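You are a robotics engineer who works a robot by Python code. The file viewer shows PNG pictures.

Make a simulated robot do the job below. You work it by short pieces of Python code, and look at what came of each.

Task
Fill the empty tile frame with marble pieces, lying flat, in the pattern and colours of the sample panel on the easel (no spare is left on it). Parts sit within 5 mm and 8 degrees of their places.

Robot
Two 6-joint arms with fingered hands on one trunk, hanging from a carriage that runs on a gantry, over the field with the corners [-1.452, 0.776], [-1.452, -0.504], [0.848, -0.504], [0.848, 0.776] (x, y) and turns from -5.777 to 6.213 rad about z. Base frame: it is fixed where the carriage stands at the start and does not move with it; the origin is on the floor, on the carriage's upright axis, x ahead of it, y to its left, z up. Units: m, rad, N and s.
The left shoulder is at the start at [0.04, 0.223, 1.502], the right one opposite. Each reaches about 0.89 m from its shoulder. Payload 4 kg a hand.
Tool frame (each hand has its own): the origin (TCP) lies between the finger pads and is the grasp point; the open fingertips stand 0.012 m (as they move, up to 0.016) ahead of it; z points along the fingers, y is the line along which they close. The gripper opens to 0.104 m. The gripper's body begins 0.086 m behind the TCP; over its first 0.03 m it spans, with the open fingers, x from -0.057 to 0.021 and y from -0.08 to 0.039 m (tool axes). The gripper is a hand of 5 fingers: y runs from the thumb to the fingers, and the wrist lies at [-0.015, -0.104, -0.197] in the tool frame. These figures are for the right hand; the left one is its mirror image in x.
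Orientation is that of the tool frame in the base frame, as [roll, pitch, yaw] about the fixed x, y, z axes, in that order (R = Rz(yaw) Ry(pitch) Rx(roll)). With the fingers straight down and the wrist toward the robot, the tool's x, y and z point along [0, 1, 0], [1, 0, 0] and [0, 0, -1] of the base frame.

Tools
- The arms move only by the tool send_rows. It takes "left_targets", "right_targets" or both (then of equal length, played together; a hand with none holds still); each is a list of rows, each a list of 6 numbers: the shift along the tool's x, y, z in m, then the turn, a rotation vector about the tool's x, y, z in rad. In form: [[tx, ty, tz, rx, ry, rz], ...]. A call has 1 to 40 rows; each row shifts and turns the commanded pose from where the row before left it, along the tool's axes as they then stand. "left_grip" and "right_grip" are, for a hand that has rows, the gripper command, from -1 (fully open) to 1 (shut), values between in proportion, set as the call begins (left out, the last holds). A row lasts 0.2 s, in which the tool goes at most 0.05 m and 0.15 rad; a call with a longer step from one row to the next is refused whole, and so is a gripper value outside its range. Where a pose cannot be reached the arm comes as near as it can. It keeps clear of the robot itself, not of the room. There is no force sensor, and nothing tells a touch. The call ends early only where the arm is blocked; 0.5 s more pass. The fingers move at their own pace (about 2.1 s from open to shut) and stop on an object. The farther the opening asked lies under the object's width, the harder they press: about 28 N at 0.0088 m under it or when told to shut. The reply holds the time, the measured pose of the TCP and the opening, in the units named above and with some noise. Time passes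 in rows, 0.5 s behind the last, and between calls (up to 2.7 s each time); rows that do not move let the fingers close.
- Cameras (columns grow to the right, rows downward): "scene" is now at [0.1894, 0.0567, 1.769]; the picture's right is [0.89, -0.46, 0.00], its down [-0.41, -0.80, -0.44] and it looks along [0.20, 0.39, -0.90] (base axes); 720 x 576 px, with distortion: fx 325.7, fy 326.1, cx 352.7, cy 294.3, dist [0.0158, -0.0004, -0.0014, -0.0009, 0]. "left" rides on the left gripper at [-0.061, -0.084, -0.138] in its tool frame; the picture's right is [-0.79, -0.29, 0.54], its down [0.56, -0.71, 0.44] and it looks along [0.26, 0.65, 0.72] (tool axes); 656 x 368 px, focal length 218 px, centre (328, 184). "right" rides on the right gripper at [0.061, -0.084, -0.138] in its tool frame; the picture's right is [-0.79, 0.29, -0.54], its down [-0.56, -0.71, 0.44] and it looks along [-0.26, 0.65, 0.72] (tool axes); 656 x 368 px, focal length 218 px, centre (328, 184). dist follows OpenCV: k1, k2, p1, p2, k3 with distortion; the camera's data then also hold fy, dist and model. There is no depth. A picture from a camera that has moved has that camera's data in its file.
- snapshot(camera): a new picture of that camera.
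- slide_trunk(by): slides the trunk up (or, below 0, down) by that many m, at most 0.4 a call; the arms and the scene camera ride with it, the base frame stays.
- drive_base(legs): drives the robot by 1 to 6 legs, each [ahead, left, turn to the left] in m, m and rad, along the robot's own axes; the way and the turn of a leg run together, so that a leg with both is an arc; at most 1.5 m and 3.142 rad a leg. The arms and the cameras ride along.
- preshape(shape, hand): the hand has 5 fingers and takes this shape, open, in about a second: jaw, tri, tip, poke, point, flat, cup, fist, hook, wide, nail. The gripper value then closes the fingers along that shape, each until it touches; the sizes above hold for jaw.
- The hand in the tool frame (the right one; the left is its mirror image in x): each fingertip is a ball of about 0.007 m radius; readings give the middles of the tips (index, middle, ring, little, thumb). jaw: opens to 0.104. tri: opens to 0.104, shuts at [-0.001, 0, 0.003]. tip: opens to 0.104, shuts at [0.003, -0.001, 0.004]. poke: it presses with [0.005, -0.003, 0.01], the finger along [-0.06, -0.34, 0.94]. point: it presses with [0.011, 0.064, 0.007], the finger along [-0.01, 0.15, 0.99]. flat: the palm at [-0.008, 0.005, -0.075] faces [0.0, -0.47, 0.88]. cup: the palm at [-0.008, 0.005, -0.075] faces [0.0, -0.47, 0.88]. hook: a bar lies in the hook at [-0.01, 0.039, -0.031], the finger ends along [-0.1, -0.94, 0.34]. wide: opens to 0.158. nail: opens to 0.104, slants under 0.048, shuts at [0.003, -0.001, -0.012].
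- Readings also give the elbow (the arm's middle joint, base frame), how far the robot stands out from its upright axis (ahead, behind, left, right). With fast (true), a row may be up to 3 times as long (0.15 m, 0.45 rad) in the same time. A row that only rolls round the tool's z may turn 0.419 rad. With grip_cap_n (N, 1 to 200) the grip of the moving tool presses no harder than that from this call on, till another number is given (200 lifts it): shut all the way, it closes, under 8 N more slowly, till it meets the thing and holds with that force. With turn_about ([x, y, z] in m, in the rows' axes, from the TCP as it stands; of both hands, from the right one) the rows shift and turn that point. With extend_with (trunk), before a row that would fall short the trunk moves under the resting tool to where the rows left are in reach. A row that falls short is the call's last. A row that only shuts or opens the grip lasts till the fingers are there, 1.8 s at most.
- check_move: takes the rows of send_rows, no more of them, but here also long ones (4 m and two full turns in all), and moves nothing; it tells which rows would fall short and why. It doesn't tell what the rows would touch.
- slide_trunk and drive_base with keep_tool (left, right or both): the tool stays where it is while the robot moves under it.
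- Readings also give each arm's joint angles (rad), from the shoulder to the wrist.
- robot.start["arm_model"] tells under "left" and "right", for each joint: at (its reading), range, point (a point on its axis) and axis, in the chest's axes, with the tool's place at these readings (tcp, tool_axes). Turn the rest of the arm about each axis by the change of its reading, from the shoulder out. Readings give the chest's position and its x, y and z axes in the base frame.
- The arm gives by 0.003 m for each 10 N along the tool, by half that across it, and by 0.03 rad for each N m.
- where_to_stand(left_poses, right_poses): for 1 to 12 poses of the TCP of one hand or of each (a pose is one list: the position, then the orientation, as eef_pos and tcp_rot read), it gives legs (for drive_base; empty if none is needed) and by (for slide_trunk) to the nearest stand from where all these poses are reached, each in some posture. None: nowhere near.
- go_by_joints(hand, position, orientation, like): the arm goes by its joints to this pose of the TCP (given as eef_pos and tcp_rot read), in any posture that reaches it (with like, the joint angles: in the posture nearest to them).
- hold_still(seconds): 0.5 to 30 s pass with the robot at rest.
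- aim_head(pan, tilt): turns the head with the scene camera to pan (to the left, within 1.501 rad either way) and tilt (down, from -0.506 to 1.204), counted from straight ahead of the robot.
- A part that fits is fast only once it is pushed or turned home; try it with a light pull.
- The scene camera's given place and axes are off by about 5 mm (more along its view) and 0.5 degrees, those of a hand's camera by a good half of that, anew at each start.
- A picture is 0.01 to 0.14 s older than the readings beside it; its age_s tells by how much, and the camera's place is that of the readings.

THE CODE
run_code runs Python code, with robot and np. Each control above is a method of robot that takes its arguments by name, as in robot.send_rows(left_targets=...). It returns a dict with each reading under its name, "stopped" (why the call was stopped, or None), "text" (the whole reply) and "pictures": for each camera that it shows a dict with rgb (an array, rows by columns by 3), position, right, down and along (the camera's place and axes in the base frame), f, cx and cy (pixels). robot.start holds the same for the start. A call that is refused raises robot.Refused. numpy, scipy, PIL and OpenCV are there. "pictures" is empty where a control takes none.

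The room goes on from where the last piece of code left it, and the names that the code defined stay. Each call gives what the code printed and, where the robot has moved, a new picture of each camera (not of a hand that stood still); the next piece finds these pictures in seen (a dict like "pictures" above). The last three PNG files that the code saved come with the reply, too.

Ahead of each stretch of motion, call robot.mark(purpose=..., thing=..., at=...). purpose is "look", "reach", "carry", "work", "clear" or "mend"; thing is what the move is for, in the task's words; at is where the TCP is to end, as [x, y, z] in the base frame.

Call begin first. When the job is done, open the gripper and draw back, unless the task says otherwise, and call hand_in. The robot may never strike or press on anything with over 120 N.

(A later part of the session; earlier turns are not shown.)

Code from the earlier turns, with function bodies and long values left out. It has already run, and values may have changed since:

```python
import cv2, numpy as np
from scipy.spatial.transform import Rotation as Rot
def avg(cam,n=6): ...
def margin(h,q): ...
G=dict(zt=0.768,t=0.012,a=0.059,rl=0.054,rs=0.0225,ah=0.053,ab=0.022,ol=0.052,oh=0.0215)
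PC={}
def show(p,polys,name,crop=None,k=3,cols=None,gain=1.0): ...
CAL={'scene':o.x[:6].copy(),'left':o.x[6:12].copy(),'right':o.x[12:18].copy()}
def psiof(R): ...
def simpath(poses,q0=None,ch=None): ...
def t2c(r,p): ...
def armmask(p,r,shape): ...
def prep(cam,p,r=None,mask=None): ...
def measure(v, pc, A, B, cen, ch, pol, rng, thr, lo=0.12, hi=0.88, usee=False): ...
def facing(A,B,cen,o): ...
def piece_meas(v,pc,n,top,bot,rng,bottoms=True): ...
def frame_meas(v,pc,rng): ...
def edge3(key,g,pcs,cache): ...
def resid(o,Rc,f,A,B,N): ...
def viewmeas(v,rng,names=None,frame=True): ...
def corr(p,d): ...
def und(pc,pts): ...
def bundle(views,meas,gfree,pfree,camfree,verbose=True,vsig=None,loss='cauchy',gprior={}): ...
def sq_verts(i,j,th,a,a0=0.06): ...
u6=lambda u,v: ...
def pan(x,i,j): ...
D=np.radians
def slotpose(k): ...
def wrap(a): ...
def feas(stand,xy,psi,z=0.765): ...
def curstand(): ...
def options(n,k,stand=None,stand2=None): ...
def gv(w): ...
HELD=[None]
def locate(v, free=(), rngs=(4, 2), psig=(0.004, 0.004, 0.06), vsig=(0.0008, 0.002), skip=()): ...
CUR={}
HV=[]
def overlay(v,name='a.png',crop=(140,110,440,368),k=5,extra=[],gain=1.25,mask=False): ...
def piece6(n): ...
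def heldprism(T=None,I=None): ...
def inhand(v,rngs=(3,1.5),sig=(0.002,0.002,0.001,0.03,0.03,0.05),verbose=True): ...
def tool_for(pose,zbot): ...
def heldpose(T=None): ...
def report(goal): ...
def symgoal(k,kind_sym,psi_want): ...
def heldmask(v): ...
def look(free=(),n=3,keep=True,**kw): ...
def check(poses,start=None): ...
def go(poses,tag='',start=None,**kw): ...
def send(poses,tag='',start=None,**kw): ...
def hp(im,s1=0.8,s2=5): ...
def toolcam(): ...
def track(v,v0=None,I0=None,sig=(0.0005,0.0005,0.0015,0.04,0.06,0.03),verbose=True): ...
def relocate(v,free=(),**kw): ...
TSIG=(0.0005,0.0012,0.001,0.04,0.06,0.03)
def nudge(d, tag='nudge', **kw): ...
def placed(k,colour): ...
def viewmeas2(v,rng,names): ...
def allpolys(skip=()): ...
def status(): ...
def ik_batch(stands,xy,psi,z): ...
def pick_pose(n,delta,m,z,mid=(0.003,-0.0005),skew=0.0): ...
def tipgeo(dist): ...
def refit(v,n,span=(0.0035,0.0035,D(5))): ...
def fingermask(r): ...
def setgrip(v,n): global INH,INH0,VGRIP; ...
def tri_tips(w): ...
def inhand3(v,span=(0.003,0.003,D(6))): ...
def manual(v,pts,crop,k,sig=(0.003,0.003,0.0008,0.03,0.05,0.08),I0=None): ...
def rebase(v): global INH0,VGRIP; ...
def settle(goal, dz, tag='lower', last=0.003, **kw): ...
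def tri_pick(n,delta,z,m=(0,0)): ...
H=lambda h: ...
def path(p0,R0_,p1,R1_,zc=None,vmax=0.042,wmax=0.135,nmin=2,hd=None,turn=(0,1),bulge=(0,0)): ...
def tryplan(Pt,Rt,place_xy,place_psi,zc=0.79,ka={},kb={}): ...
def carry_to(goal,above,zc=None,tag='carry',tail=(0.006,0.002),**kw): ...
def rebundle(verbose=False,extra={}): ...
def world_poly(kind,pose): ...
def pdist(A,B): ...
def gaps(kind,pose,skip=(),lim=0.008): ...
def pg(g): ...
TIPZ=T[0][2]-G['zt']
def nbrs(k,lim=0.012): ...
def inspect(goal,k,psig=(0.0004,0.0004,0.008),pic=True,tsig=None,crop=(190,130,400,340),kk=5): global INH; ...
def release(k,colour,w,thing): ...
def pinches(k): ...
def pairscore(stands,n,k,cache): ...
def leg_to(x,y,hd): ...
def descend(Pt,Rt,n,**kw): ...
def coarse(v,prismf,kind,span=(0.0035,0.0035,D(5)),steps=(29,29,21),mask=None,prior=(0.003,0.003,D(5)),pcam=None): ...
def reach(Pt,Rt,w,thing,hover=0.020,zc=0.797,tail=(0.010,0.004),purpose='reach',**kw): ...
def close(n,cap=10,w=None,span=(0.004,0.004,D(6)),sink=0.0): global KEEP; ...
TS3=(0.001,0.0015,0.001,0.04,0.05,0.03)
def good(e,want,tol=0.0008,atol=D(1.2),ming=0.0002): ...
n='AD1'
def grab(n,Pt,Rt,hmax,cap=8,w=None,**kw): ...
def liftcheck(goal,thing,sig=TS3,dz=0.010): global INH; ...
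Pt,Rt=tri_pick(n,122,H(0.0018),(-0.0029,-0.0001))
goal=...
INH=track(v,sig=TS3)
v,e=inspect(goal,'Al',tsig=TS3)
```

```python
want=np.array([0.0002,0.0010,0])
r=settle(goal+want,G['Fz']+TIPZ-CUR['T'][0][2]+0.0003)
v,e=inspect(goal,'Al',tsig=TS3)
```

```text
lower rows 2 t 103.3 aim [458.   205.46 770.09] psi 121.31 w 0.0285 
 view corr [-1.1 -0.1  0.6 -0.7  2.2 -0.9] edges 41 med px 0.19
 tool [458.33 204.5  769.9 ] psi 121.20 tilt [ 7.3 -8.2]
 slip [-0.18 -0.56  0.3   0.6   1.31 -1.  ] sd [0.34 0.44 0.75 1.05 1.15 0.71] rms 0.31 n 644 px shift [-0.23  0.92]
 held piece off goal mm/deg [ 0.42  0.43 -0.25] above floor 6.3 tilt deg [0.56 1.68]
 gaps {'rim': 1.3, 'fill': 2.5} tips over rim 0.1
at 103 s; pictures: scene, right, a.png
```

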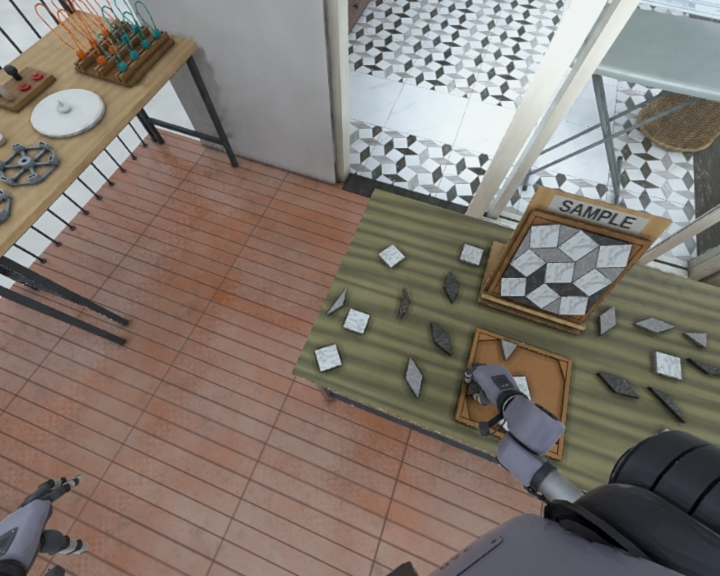

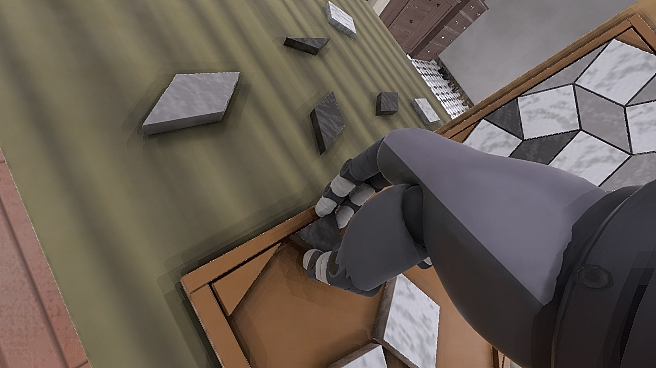

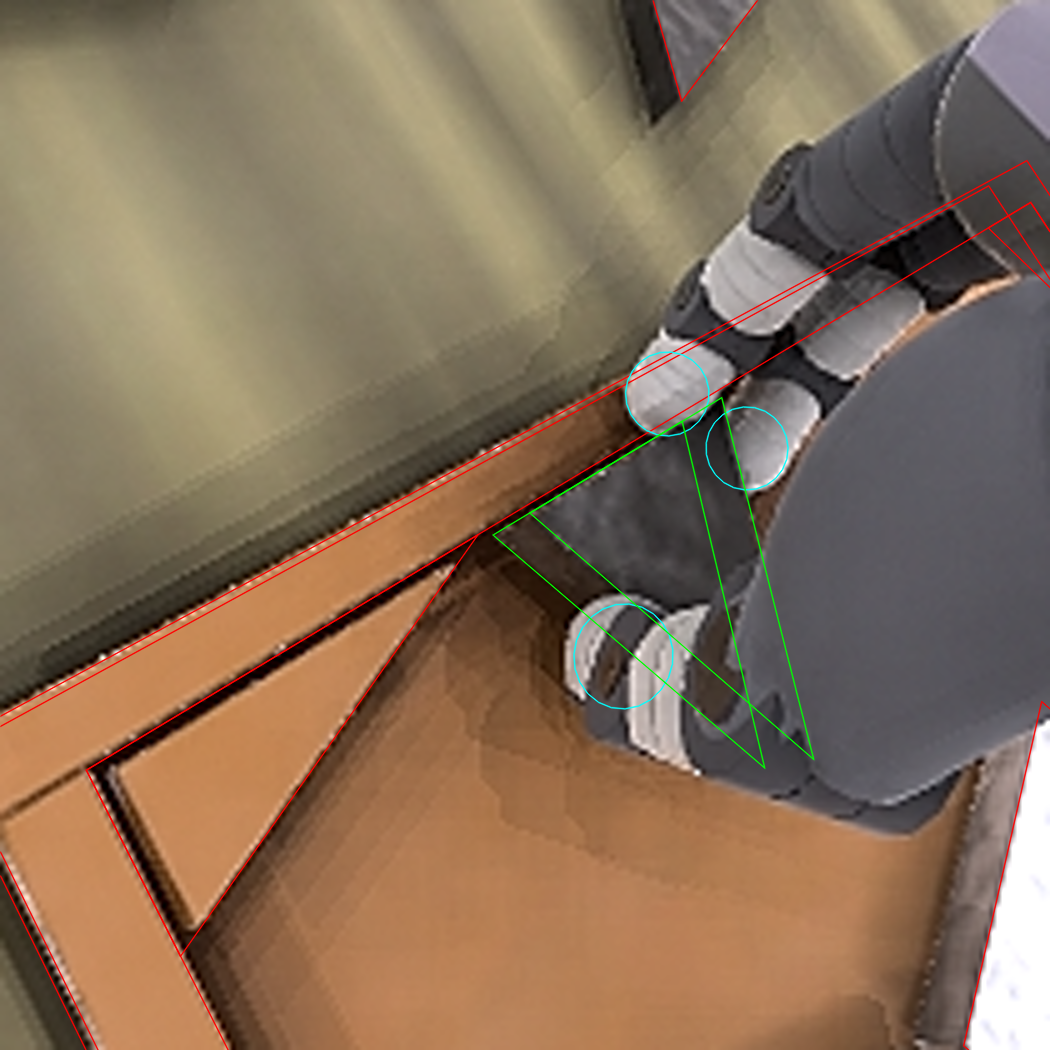

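```python
v=release('Al','D',0.043,'dark acute triangle');overlay(v,crop=(190,130,400,340),k=5,gain=1.6)
```

```text
open 104.9 0.0433 [[0.0081, 0.0287, 0.0043], [-0.01, 0.0296, 0.0032], [0.0001, -0.0291, 0.003]]
 view corr [-1.  -0.   0.6 -0.5  2.1 -1.1] edges 42 med px 0.20
 tool [458.32 204.51 769.92] psi 121.24 tilt [ 7.1 -8.3]
  coarse AD_Al [0.71 0.18 1.2 ] score 8.9 4
 view corr [-1.  -0.   0.6 -0.4  2.1 -1. ] edges 44 med px 0.19
   AD_Al moved mm/deg [-0.01 -0.09  0.41] sd [0.42 0.27 0.98] edges 2
   SW_C [-0.34  0.27  0.05]
   AG_Ab [ 0.83 -1.01 -0.02]
   SW_BM [ 0.28 -1.19 -0.44]
   AG_At [ 0.36 -1.23 -0.17]
   AD_Al [1.13 0.52 1.36]
 gaps {'rim': 1.6, 'fill': 3.1}
at 105 s; pictures: scene, right, a.png
```

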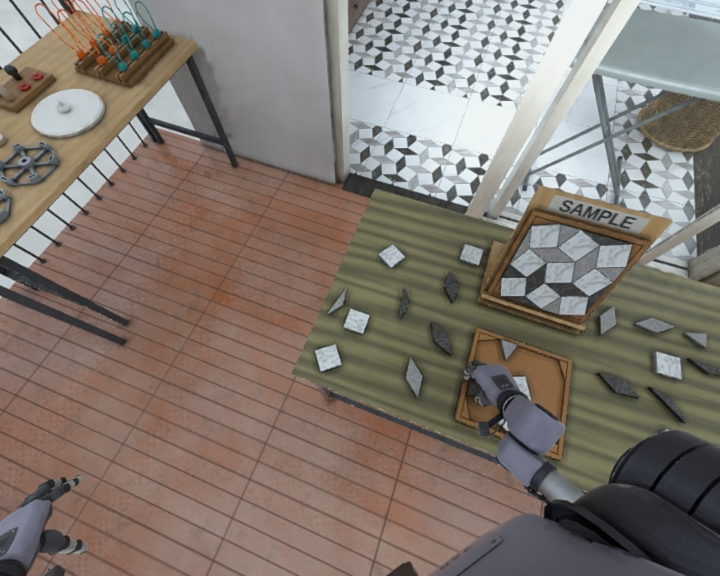

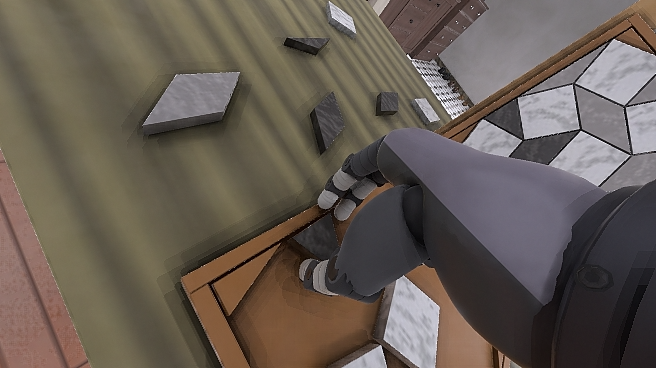

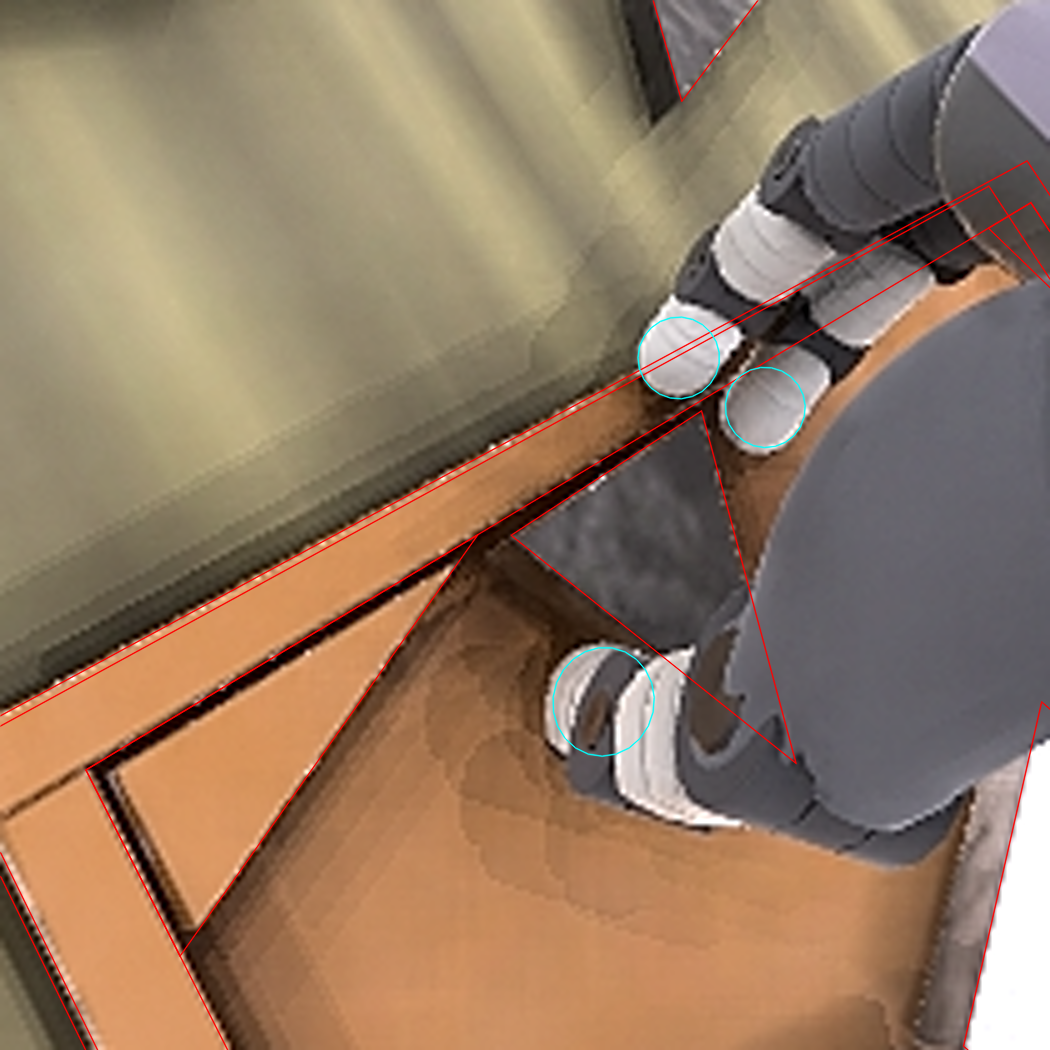

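```python
ps=avg('scene',6)
from PIL import Image
im=Image.fromarray(np.clip(ps['rgb'],0,255).astype(np.uint8)).crop((420,170,690,350)).resize((1350,900),Image.LANCZOS);im.save('b.png')
print({k:np.round([*PC[k][:2],np.degrees(PC[k][2])],4).tolist() for k in PC})
print(len(HV),[ (i,np.round(v['p']['position'],2).tolist()) for i,v in enumerate(HV)])
```

```text
scene pos sd [0. 0. 0.] along sd [0. 0. 0.] t None
{'S1': [0.1406, 0.5081, 148.7655], 'S2': [0.3706, 0.5997, 177.7027], 'S3': [0.1135, 0.2691, -179.0158], 'S4': [0.0783, 0.1451, -141.1312], 'S5': [0.9276, 0.4473, -176.8732], 'S6': [0.9289, 0.24, 144.0638], 'S7': [1.0553, 0.233, 138.1808], 'S8': [1.0377, 0.1306, -161.1539], 'S9': [0.7513, 0.1512, -146.59], 'RD1': [0.3386, 0.471, 107.6477], 'RD2': [0.3503, 0.3061, 136.4985], 'RD3': [0.81, 0.3472, 163.9292], 'RG1': [0.3099, 0.178, 117.5404], 'RG2': [0.7723, 0.5226, -105.6386], 'RG3': [0.893, 0.5533, -164.5042], 'OG1': [0.0446, 0.305, -12.9187], 'OD1': [0.2229, 0.3708, 9.2022], 'OD2': [0.9273, 0.3466, 53.5252], 'OD3': [1.0272, 0.4755, -95.5096], 'AD1': [0.159, 0.3603, 82.1957], 'AG1': [0.4018, 0.3153, -104.4433], 'AG2': [0.7219, 0.2322, -2.6092], 'AG3': [1.0035, 0.556, 175.9962], 'SW_C': [0.5622, 0.2425, -67.4414], 'AG_Ab': [0.6026, 0.142, 89.9866], 'SW_BM': [0.5629, 0.1627, 157.062], 'AG_At': [0.5237, 0.3403, -90.1694], 'AD_Al': [0.4644, 0.2036, 1.3611]}
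56 [(0, [0.75, 0.05, 0.93]), (1, [0.75, 0.05, 0.89]), (2, [0.75, 0.05, 0.9]), (3, [0.75, 0.05, 0.9]), (4, [0.75, 0.05, 0.93]), (5, [0.64, 0.1, 0.93]), (6, [0.66, 0.22, 0.91]), (7, [0.66, 0.22, 0.9]), (8, [0.66, 0.22, 0.9]), (9, [0.66, 0.22, 0.9]), (10, [0.67, 0.22, 0.94]), (11, [0.68, 0.16, 0.92]), (12, [0.67, 0.17, 0.89]), (13, [0.67, 0.17, 0.9]), (14, [0.67, 0.17, 0.9]), (15, [0.67, 0.17, 0.91]), (16, [0.67, 0.17, 0.91]), (17, [0.68, 0.14, 0.91]), (18, [0.68, 0.14, 0.9]), (19, [0.68, 0.14, 0.9]), (20, [0.68, 0.14, 0.92]), (21, [0.7, 0.11, 0.91]), (22, [0.7, 0.1, 0.91]), (23, [0.7, 0.1, 0.91]), (24, [0.7, 0.1, 0.91]), (25, [1.07, 0.23, 0.92]), (26, [1.07, 0.23, 0.9]), (27, [1.07, 0.23, 0.9]), (28, [1.07, 0.23, 0.91]), (29, [0.65, 0.22, 0.92]), (30, [0.65, 0.22, 0.91]), (31, [0.65, 0.22, 0.91]), (32, [0.65, 0.22, 0.91]), (33, [0.65, 0.22, 0.91]), (34, [0.69, 0.2, 0.95]), (35, [0.3, 0.22, 0.95]), (36, [0.3, 0.22, 0.9]), (37, [0.3, 0.22, 0.9]), (38, [0.3, 0.22, 0.91]), (39, [0.59, 0.41, 0.92]), (40, [0.42, 0.22, 0.92]), (41, [0.41, 0.22, 0.9]), (42, [0.42, 0.22, 0.9]), (43, [0.41, 0.22, 0.91]), (44, [0.41, 0.22, 0.91]), (45, [0.57, 0.25, 0.91]), (46, [0.56, 0.25, 0.91]), (47, [0.56, 0.25, 0.91]), (48, [0.26, 0.33, 0.92]), (49, [0.26, 0.33, 0.89]), (50, [0.26, 0.33, 0.89]), (51, [0.26, 0.33, 0.9]), (52, [0.26, 0.33, 0.9]), (53, [0.45, 0.1, 0.91]), (54, [0.45, 0.1, 0.91]), (55, [0.45, 0.1, 0.91])]
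at 105 s; pictures: b.png
```

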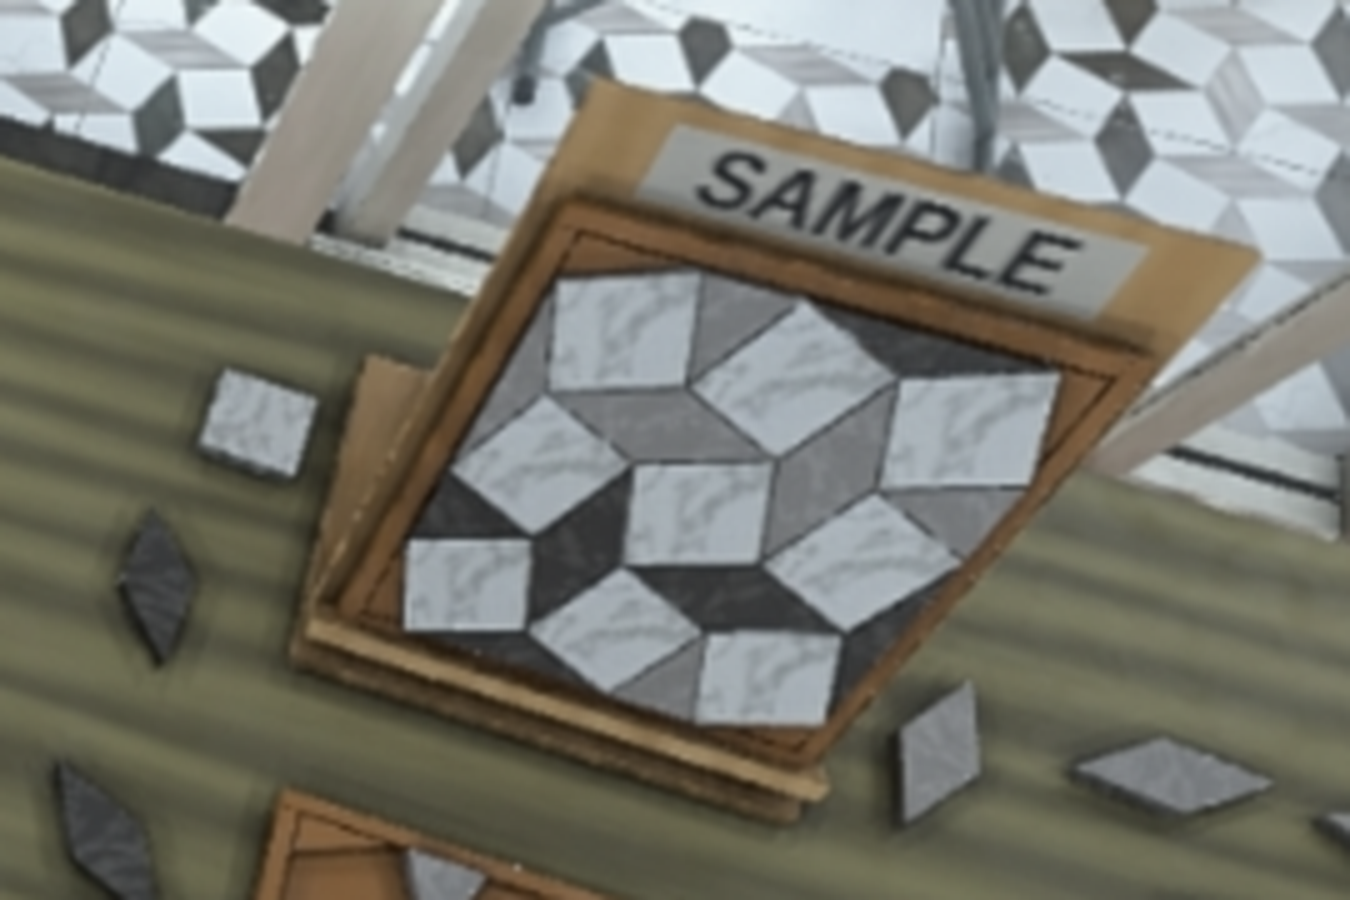

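```python
P,R=CUR['T']
pcs=corr(ps,CAL['scene']) if 'scene' in CAL else ps
def box(x0,x1,y0,y1,z): return np.array([[x0,y0,z],[x1,y0,z],[x1,y1,z],[x0,y1,z]])@R.T+P
def circ(c,r,ax):
    t=np.linspace(0,2*np.pi,24,endpoint=False);ax=np.array(ax)/np.linalg.norm(ax);u=np.array([1,0,0.]);w=np.cross(ax,u)
    return (np.array(c)+r*(np.outer(np.cos(t),u)+np.outer(np.sin(t),w)))@R.T+P
polys=[box(-0.058,0.024,-0.068,0.074,-0.129),box(-0.058,0.024,-0.068,0.074,-0.06),circ([-0.015,-0.104,-0.197],0.045,[0,0.6,0.8]),circ([-0.015,-0.065,-0.145],0.045,[0,0.6,0.8])]
show(pcs,polys,'b.png',crop=(440,330,620,510),k=6,cols=[(255,0,0),(255,255,0),(0,255,0),(0,255,255)],gain=1.3)
nrm=np.array([0,-0.884,0.467]);up=np.array([0,0.467,0.884]);c0=np.array([0.563,0.525,0.894])
def brd(xl,xr,u0,u1,off): return np.array([c0+nrm*off+[x-0.563,0,0]+up*u for x,u in [(xl,u0),(xr,u0),(xr,u1),(xl,u1)]])
show(pcs,[brd(0.423,0.703,-0.135,0.185,-0.018),brd(0.435,0.691,-0.128,0.128,0.0),np.array([[0.423,0.455,0.756],[0.703,0.455,0.756],[0.703,0.68,0.756],[0.423,0.68,0.756]])],'c.png',crop=(420,170,690,350),k=5,cols=[(255,0,0),(0,255,0),(0,255,255)])
vv=HV[-1];show(vv['p'],[brd(0.423,0.703,-0.135,0.185,-0.018),brd(0.435,0.691,-0.128,0.128,0.0),np.array([[0.423,0.455,0.756],[0.703,0.455,0.756],[0.703,0.68,0.756],[0.423,0.68,0.756]])],'d.png',crop=(380,0,656,200),k=5,cols=[(255,0,0),(0,255,0),(0,255,255)])
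```

```text
at 105 s; pictures: b.png, c.png, d.png
```

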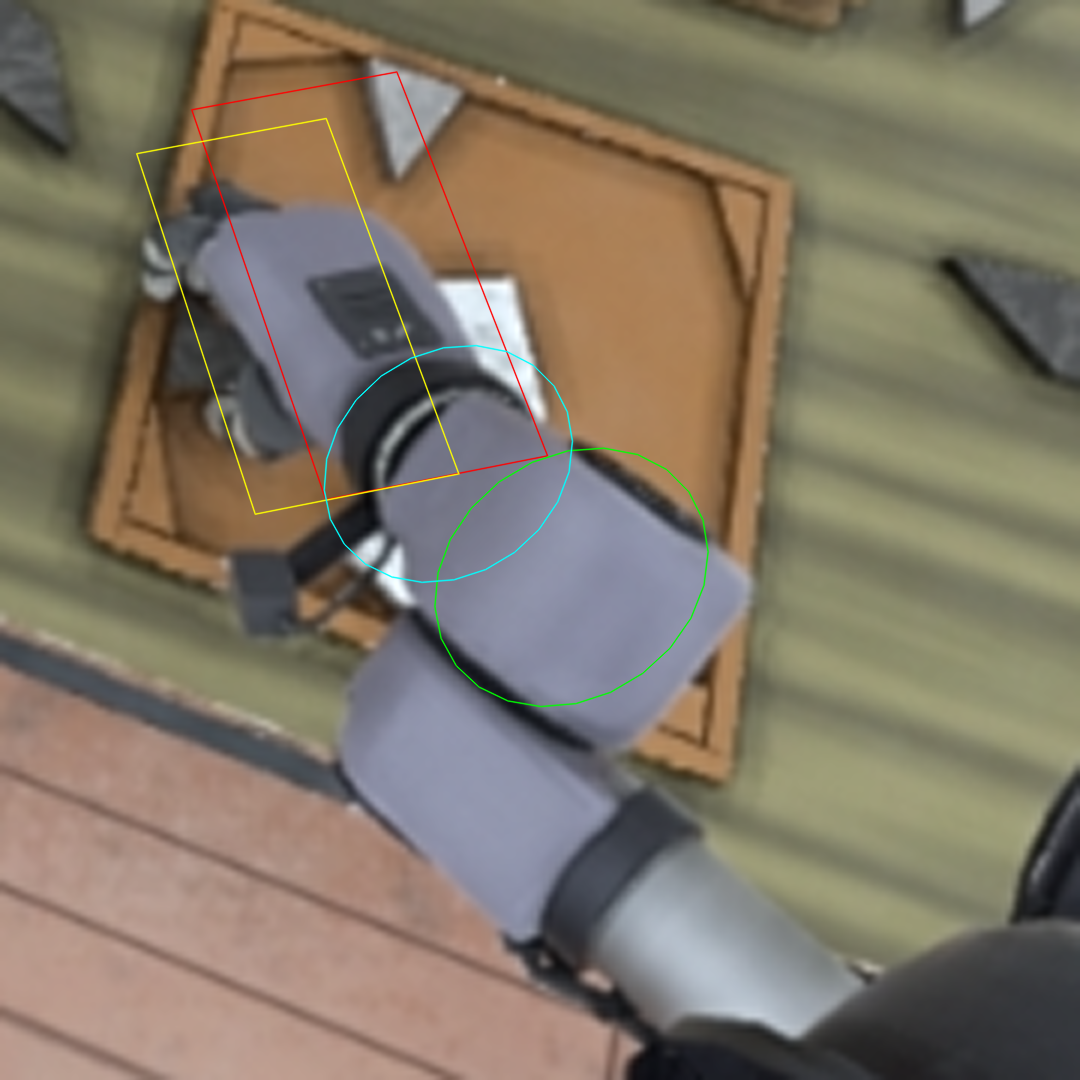

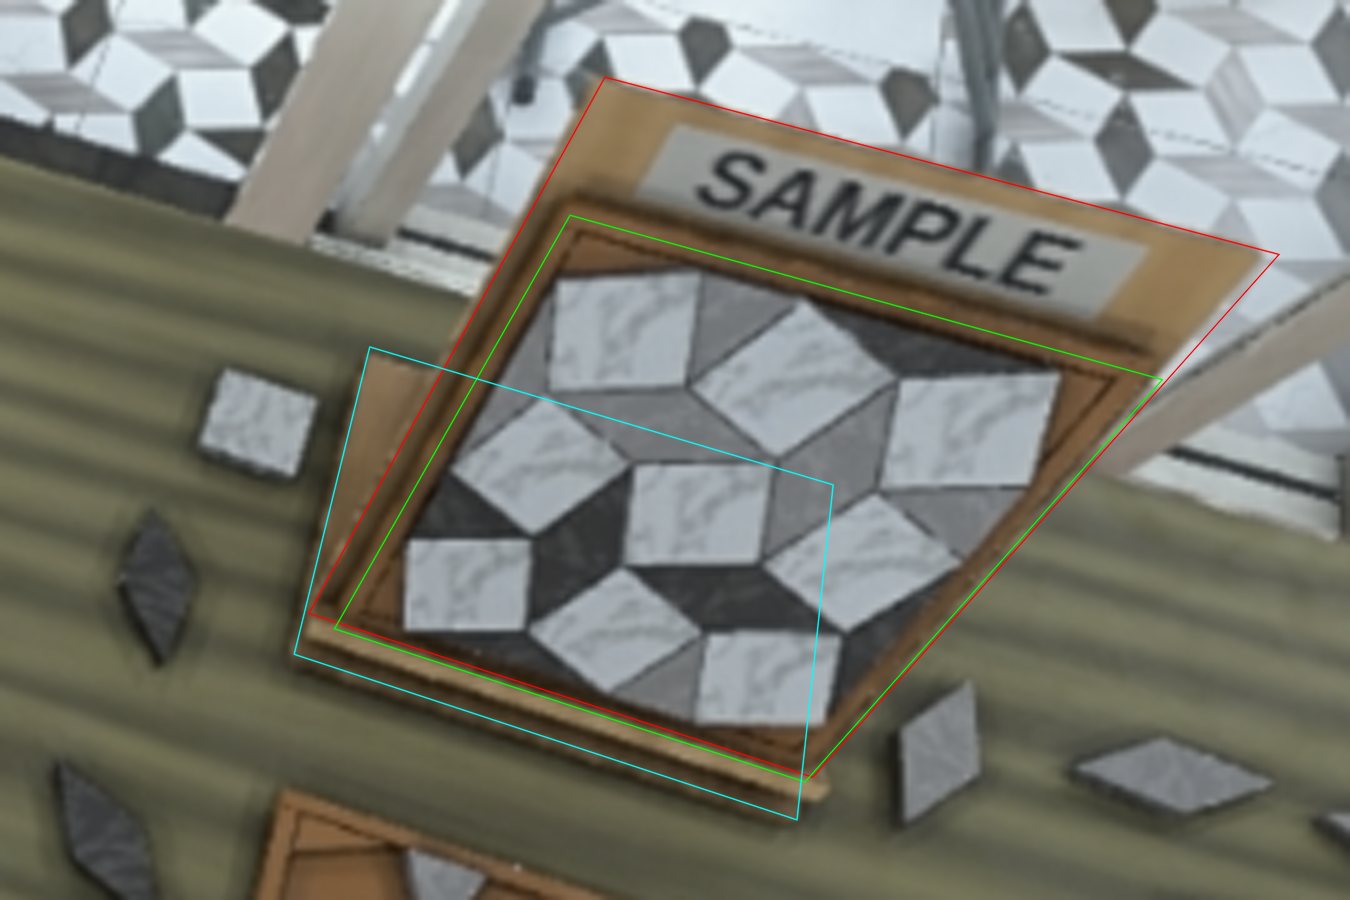

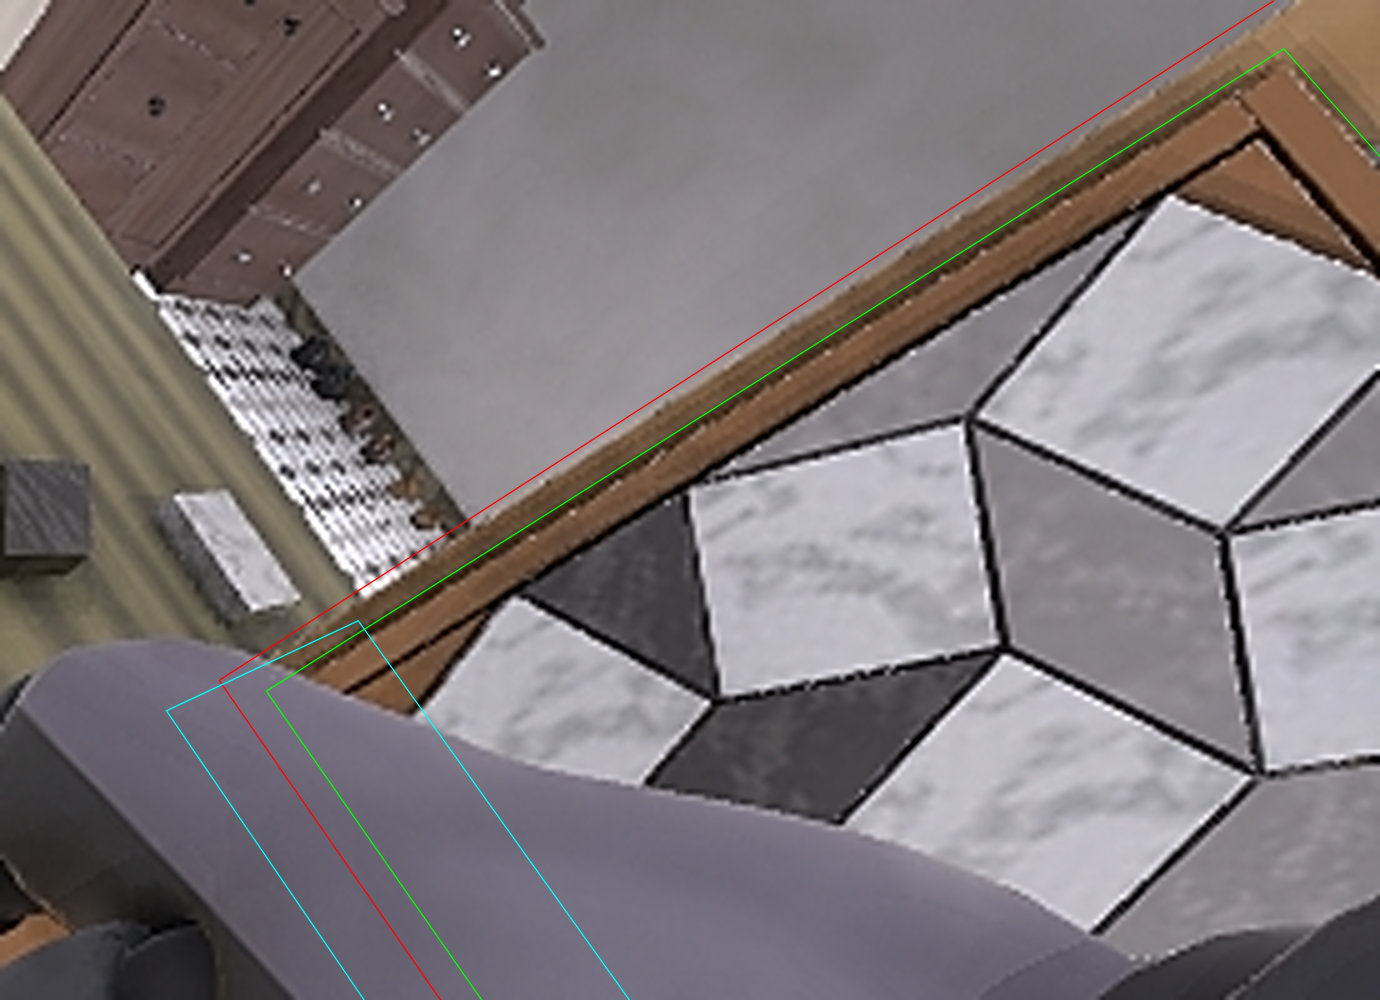

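```python
def handpts(w=0.074):
    pts=[]
    for x in np.linspace(-0.058,0.024,5):
        for y in np.linspace(-0.068,0.06,9):
            for z in np.linspace(-0.129,-0.03,8): pts.append([x,y,z])
    for x in (-0.02,0.018):
        for y in (-w/2-0.015,0,w/2+0.015): pts+= [[x,y,0.011],[x,y,-0.015]]
    ax=np.array([0,0.6,0.8]);u=np.array([1,0,0.]);ww=np.cross(ax,u)
    for s,r in ((0.065,0.038),(0.04,0.047),(0.02,0.05),(0,0.05),(-0.03,0.05),(-0.05,0.05)):
        for t in np.linspace(0,2*np.pi,16,endpoint=False): pts.append(np.array([-0.015,-0.104,-0.197])+ax*s+r*(np.cos(t)*u+np.sin(t)*ww))
    for d in np.mgrid[-1:2:2,-1:2:2,-1:2:2].reshape(3,-1).T: pts.append(np.array([0.061,-0.084,-0.138])+0.02*d)
    return np.array(pts)
def easeldist(X):
    nrm=np.array([0,-0.884,0.467]);up=np.array([0,0.467,0.884]);c0=np.array([0.5626,0.525,0.894])
    L=np.c_[X[:,0]-c0[0],(X-c0)@up,(X-c0)@nrm]
    def bx(L,lo,hi): 
        d=np.maximum(np.array(lo)-L,L-np.array(hi));return np.linalg.norm(np.maximum(d,0),axis=1)+np.minimum(d.max(1),0)
    return np.min([bx(L,[-0.141,-0.16,-0.035],[0.141,0.19,-0.014]),bx(L,[-0.129,-0.13,-0.02],[0.129,0.13,0.002]),bx(L,[-0.141,-0.145,-0.02],[0.141,-0.125,0.012]),bx(X,[0.421,0.452,0.74],[0.704,0.68,0.762])],0)
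HP=handpts()
def clearance(poses,start=None):
    seq=[start or CUR['T']]+list(poses);out=[]
    for (p0,r0),(p1,r1) in zip(seq[:-1],seq[1:]):
        out.append(min(easeldist(HP@r1.T+p0+(p1-p0)*f).min() for f in (0.33,0.66,1.0)))
    return np.round(np.array(out)*1000).astype(int)
def leanpose(Pt,Rt,deg): return Pt,Rt@Rot.from_rotvec([0,D(deg),0]).as_matrix()
n='S2'
Pt,Rt=tri_pick(n,270,H(0.003),m=(0.008,0))
print(Pt,np.degrees(psiof(Rt)))
for lam in (0,-4,4):
    P2,R2_=leanpose(Pt,Rt,lam);print(lam,'wrist',np.round(P2+R2_@[-0.015,-0.104,-0.197],3),'clear',easeldist(HP@R2_.T+P2).min())
Pt,Rt=leanpose(Pt,Rt,-4)
P,R=CUR['T'];ph=Pt+[0,0,0.02]
poses=path(P,R,ph+[0,0,0.01],Rt,zc=0.797,turn=(0,0.7),bulge=(-0.06,0))+[(ph,Rt),(Pt,Rt)]
print(clearance(poses));Q,E=simpath(poses);print([round(margin('right',q),2) for q in Q],E.max())
```

```text
[0.3623 0.6004 0.7589] 87.70272032886172
0 wrist [0.373 0.496 0.956] clear 0.0028308150511136107
-4 wrist [0.359 0.496 0.956] clear 0.009049696896080126
4 wrist [0.387 0.495 0.954] clear -0.005455551929476138
[163 165 145 118  91  64  47  38  25  21  22  16   6   6   7   8]
[np.float64(0.24), np.float64(0.21), np.float64(0.31), np.float64(0.43), np.float64(0.46), np.float64(0.46), np.float64(0.47), np.float64(0.49), np.float64(0.51), np.float64(0.53), np.float64(0.57), np.float64(0.61), np.float64(0.64), np.float64(0.63), np.float64(0.62), np.float64(0.6)] 7.508690994839192e-06
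at 105 s; pictures: none, as the robot has not moved
```

```python
n='S2'
def s2pose(): return leanpose(*tri_pick('S2',270,H(0.0028),m=(0.009,0)),-5)
Pt,Rt=s2pose();P,R=CUR['T'];ph=Pt+[-0.003,0,0.02]
poses=path(P,R,ph+[0,0,0.01],Rt,zc=0.797,turn=(0,0.7),bulge=(-0.07,0))+[(ph,Rt),(Pt,Rt)];print(clearance(poses))
r=reach(Pt+[-0.003,0,0],Rt,0.074,'white square beside the easel',turn=(0,0.7),bulge=(-0.07,0))
v=look([n]);print(PC[n]);overlay(v,k=2,crop=(0,0,656,368))
```

```text
[163 165 145 119  92  68  53  47  37  34  32  24  11  11  12  11]
 sim margin 0.21 q5 [-1.09 -0.5 ] max step 0.19
reach rows 16 t 108.6 aim [358.34 600.47 778.73] psi 87.70 w 0.0742 
 view corr [ 1.  -0.5 -0.8  0.9  1.7 -0.2] edges 6 med px 0.07
   S2 moved mm/deg [-0.26  1.01 -0.04] sd [0.4  0.56 0.31] edges 4
 tool [358.05 600.06 779.14] psi 87.95 tilt [ 87.2 -10. ]
[0.3704 0.6007 3.1007]
at 109 s; pictures: scene, right, a.png
```

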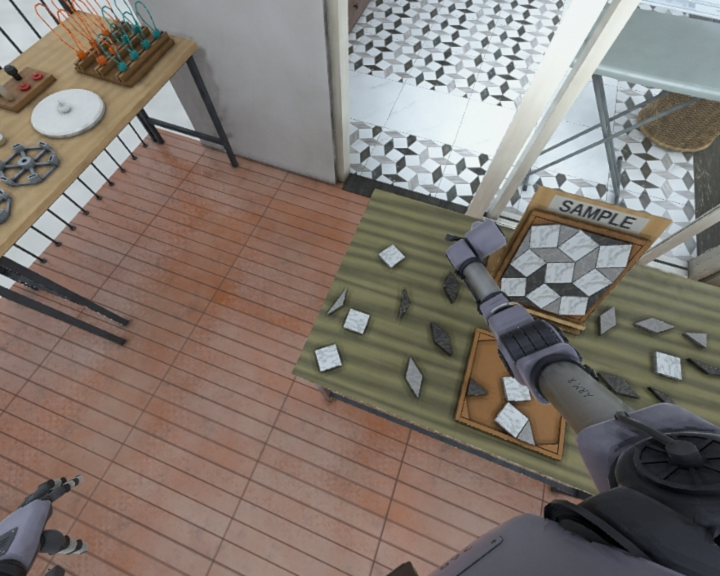

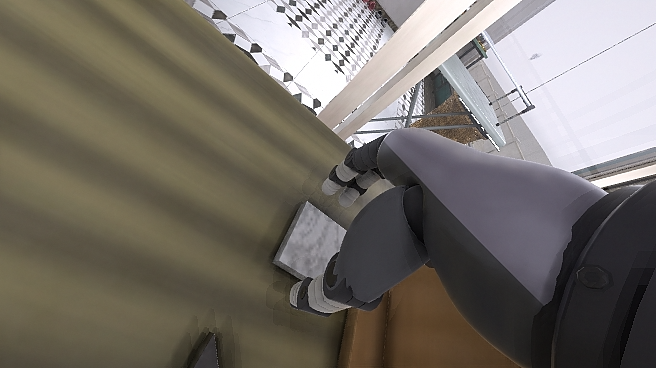

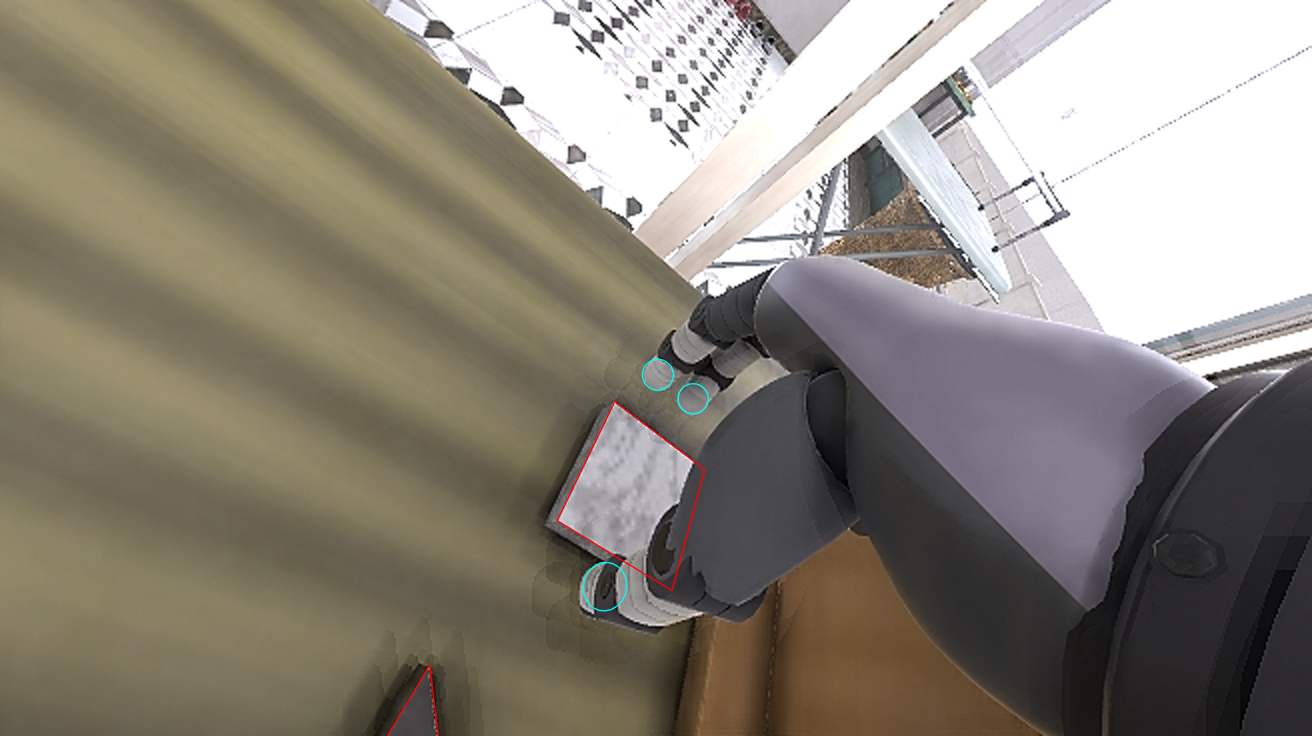

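```python
Pt,Rt=s2pose()
v=grab(n,Pt,Rt,0.0040,cap=12)
overlay(v,crop=(190,130,400,340),k=5,extra=heldprism() if HELD[0] else None,gain=1.3)
```

```text
down rows 3 t 109.7 aim [361.08 601.49 758.73] psi 87.66 w 0.0742 
 view corr [ 0.2 -0.1 -0.7  0.5  0.7  0.1] edges 6 med px 0.08
   S2 moved mm/deg [0.13 0.13 0.1 ] sd [0.23 0.26 0.21] edges 4
 tool [361.87 601.75 758.36] psi 87.38 tilt [84.2 -3.1]
 off aim [ 0.79  0.27 -0.37] tips over table 2.4
close 111.4 0.052 [[0.009, 0.0332, 0.0043], [-0.0102, 0.0329, 0.004], [0.0006, -0.0351, 0.0023]]
 view corr [-0.  -0.1  0.   0.1  0.   0. ] edges 2 med px 0.11
 tool [361.85 602.04 757.55] psi 87.38 tilt [83.6 -3.3]
  coarse S2 [ 0.29 -0.29 -0.6 ] score 8.7 5
 view corr [-0.   0.   0.  -0.1  0.1  0.2] edges 5 med px 0.04
   S2 moved mm/deg [-0.1   0.21  0.7 ] sd [0.39 0.53 0.34] edges 3
 in hand [-8.68 -0.8   2.03] yaw -0.49
 pushed by [ 0.19 -0.07  0.1 ]
at 111 s; pictures: scene, right, a.png
```

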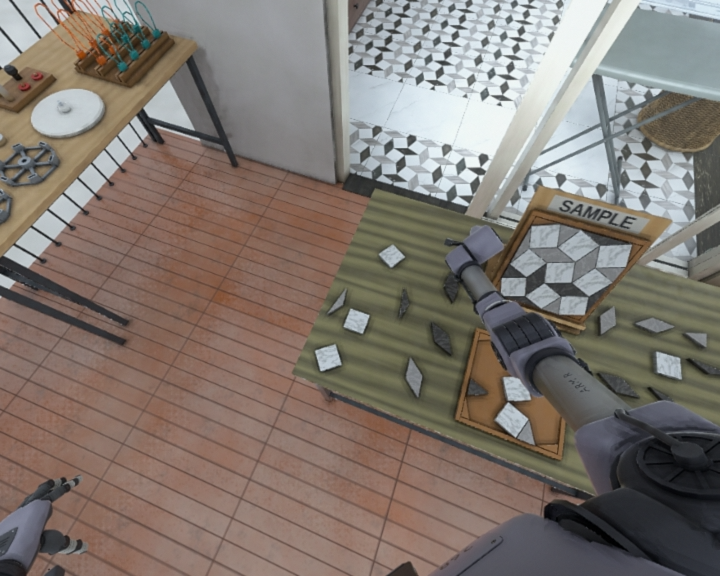

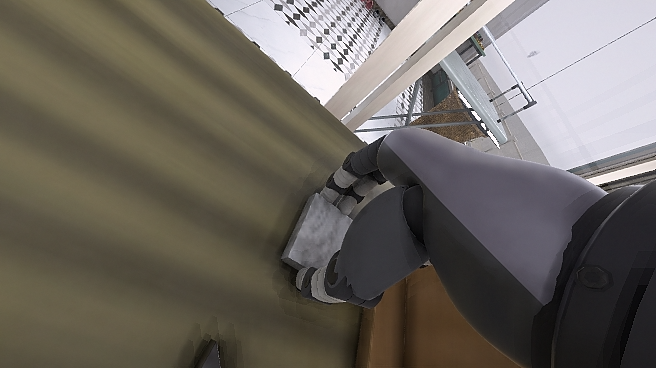

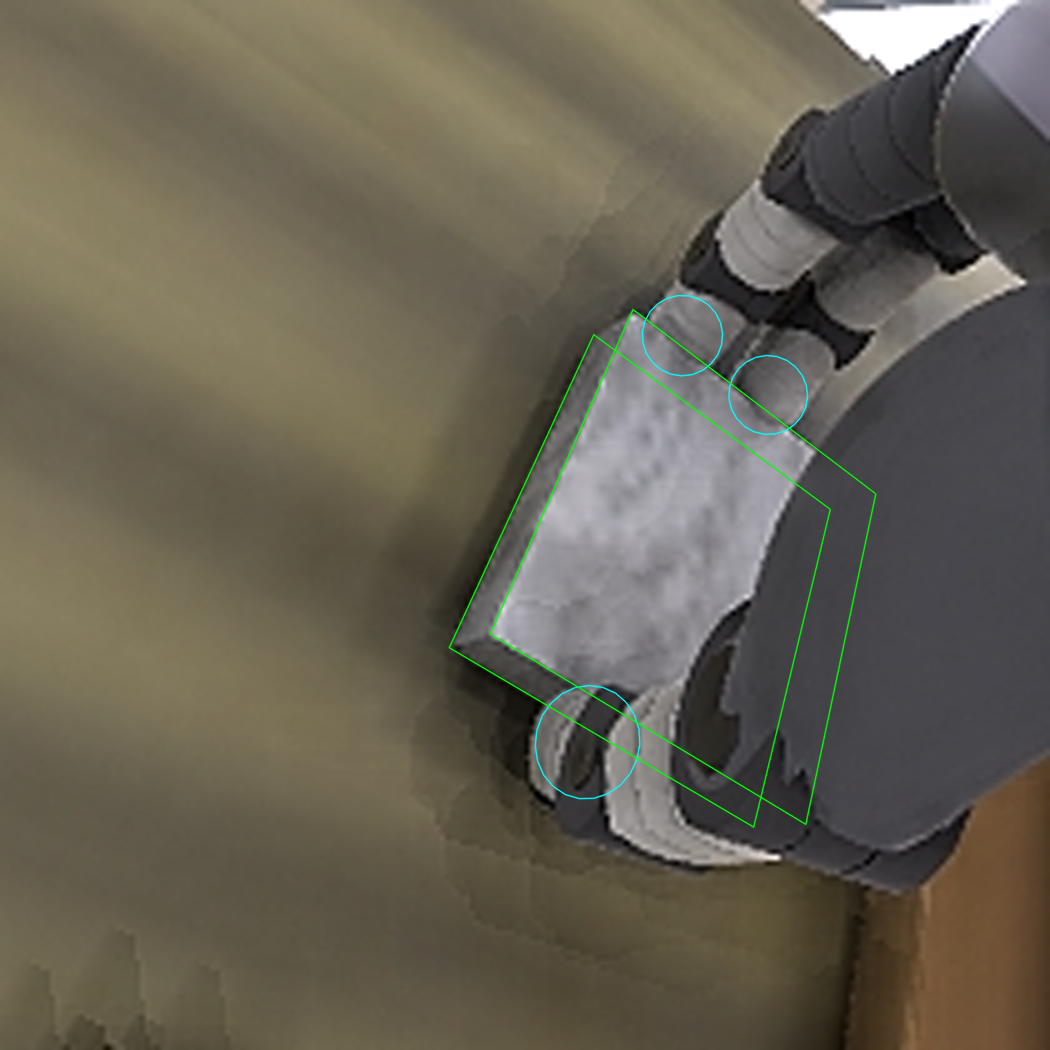

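```python
goal=symgoal('TM',[0,90,180,270],D(68));print(goal,np.degrees(psiof(tool_for(goal,0.76)[1])))
v=liftcheck(goal,'white square for the top middle',sig=TSIG)
print(heldpose());overlay(v,crop=(190,130,400,340),k=5,extra=heldprism(),gain=1.3)
Pt,Rt=tool_for(goal,G['Ff']+0.0175);P,R=CUR['T']
for b in (-0.08,-0.11,-0.14):
    poses=path(P,R,Pt+[0,0,0.006],Rt,zc=0.792,turn=(0.4,1),bulge=(b,b*0.2))+[(Pt,Rt)];print(clearance(poses),[round(float(margin('right',q)),2) for q in simpath(poses)[0]])
```

```text
[0.5626 0.3207 2.749 ] 67.01166609276999
lift rows 2 t 112.5 aim [361.9  601.96 767.53] psi 87.37 w 0.0519 
[[0.0079, 0.0318, 0.0037], [-0.0102, 0.0329, 0.004], [-0.0011, -0.0355, 0.0031]]
 view corr [-0.3  0.2 -0.3 -0.3 -0.3  0.1] edges 2 med px 0.21
 tool [360.12 601.46 766.28] psi 87.44 tilt [83.1 -4.3]
 slip [ 0.   -0.16  0.06  0.01  0.45 -0.03] sd [0.11 0.16 0.25 0.2  0.2  0.09] rms 0.14 n 2183 px shift [-0.05  0.18]
(array([0.3689, 0.6001, 3.1061]), np.float64(0.7529395050750298), array([0.0083, 0.0011]))
[11 10 13 18  7 -8 -1 -2 11 31 49 63 67] [0.61, 0.63, 0.6, 0.57, 0.55, 0.54, 0.54, 0.56, 0.6, 0.57, 0.45, 0.4, 0.42]
[11 10 16 31 37 22 14  7 15 24 40 54 64 67] [0.61, 0.62, 0.58, 0.54, 0.5, 0.47, 0.47, 0.48, 0.52, 0.57, 0.56, 0.45, 0.4, 0.42]
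[11 11 18 40 56 59 42 36 22 27 34 46 57 65 67] [0.61, 0.62, 0.58, 0.52, 0.46, 0.42, 0.4, 0.4, 0.43, 0.48, 0.54, 0.56, 0.45, 0.4, 0.42]
at 112 s; pictures: scene, right, a.png
```

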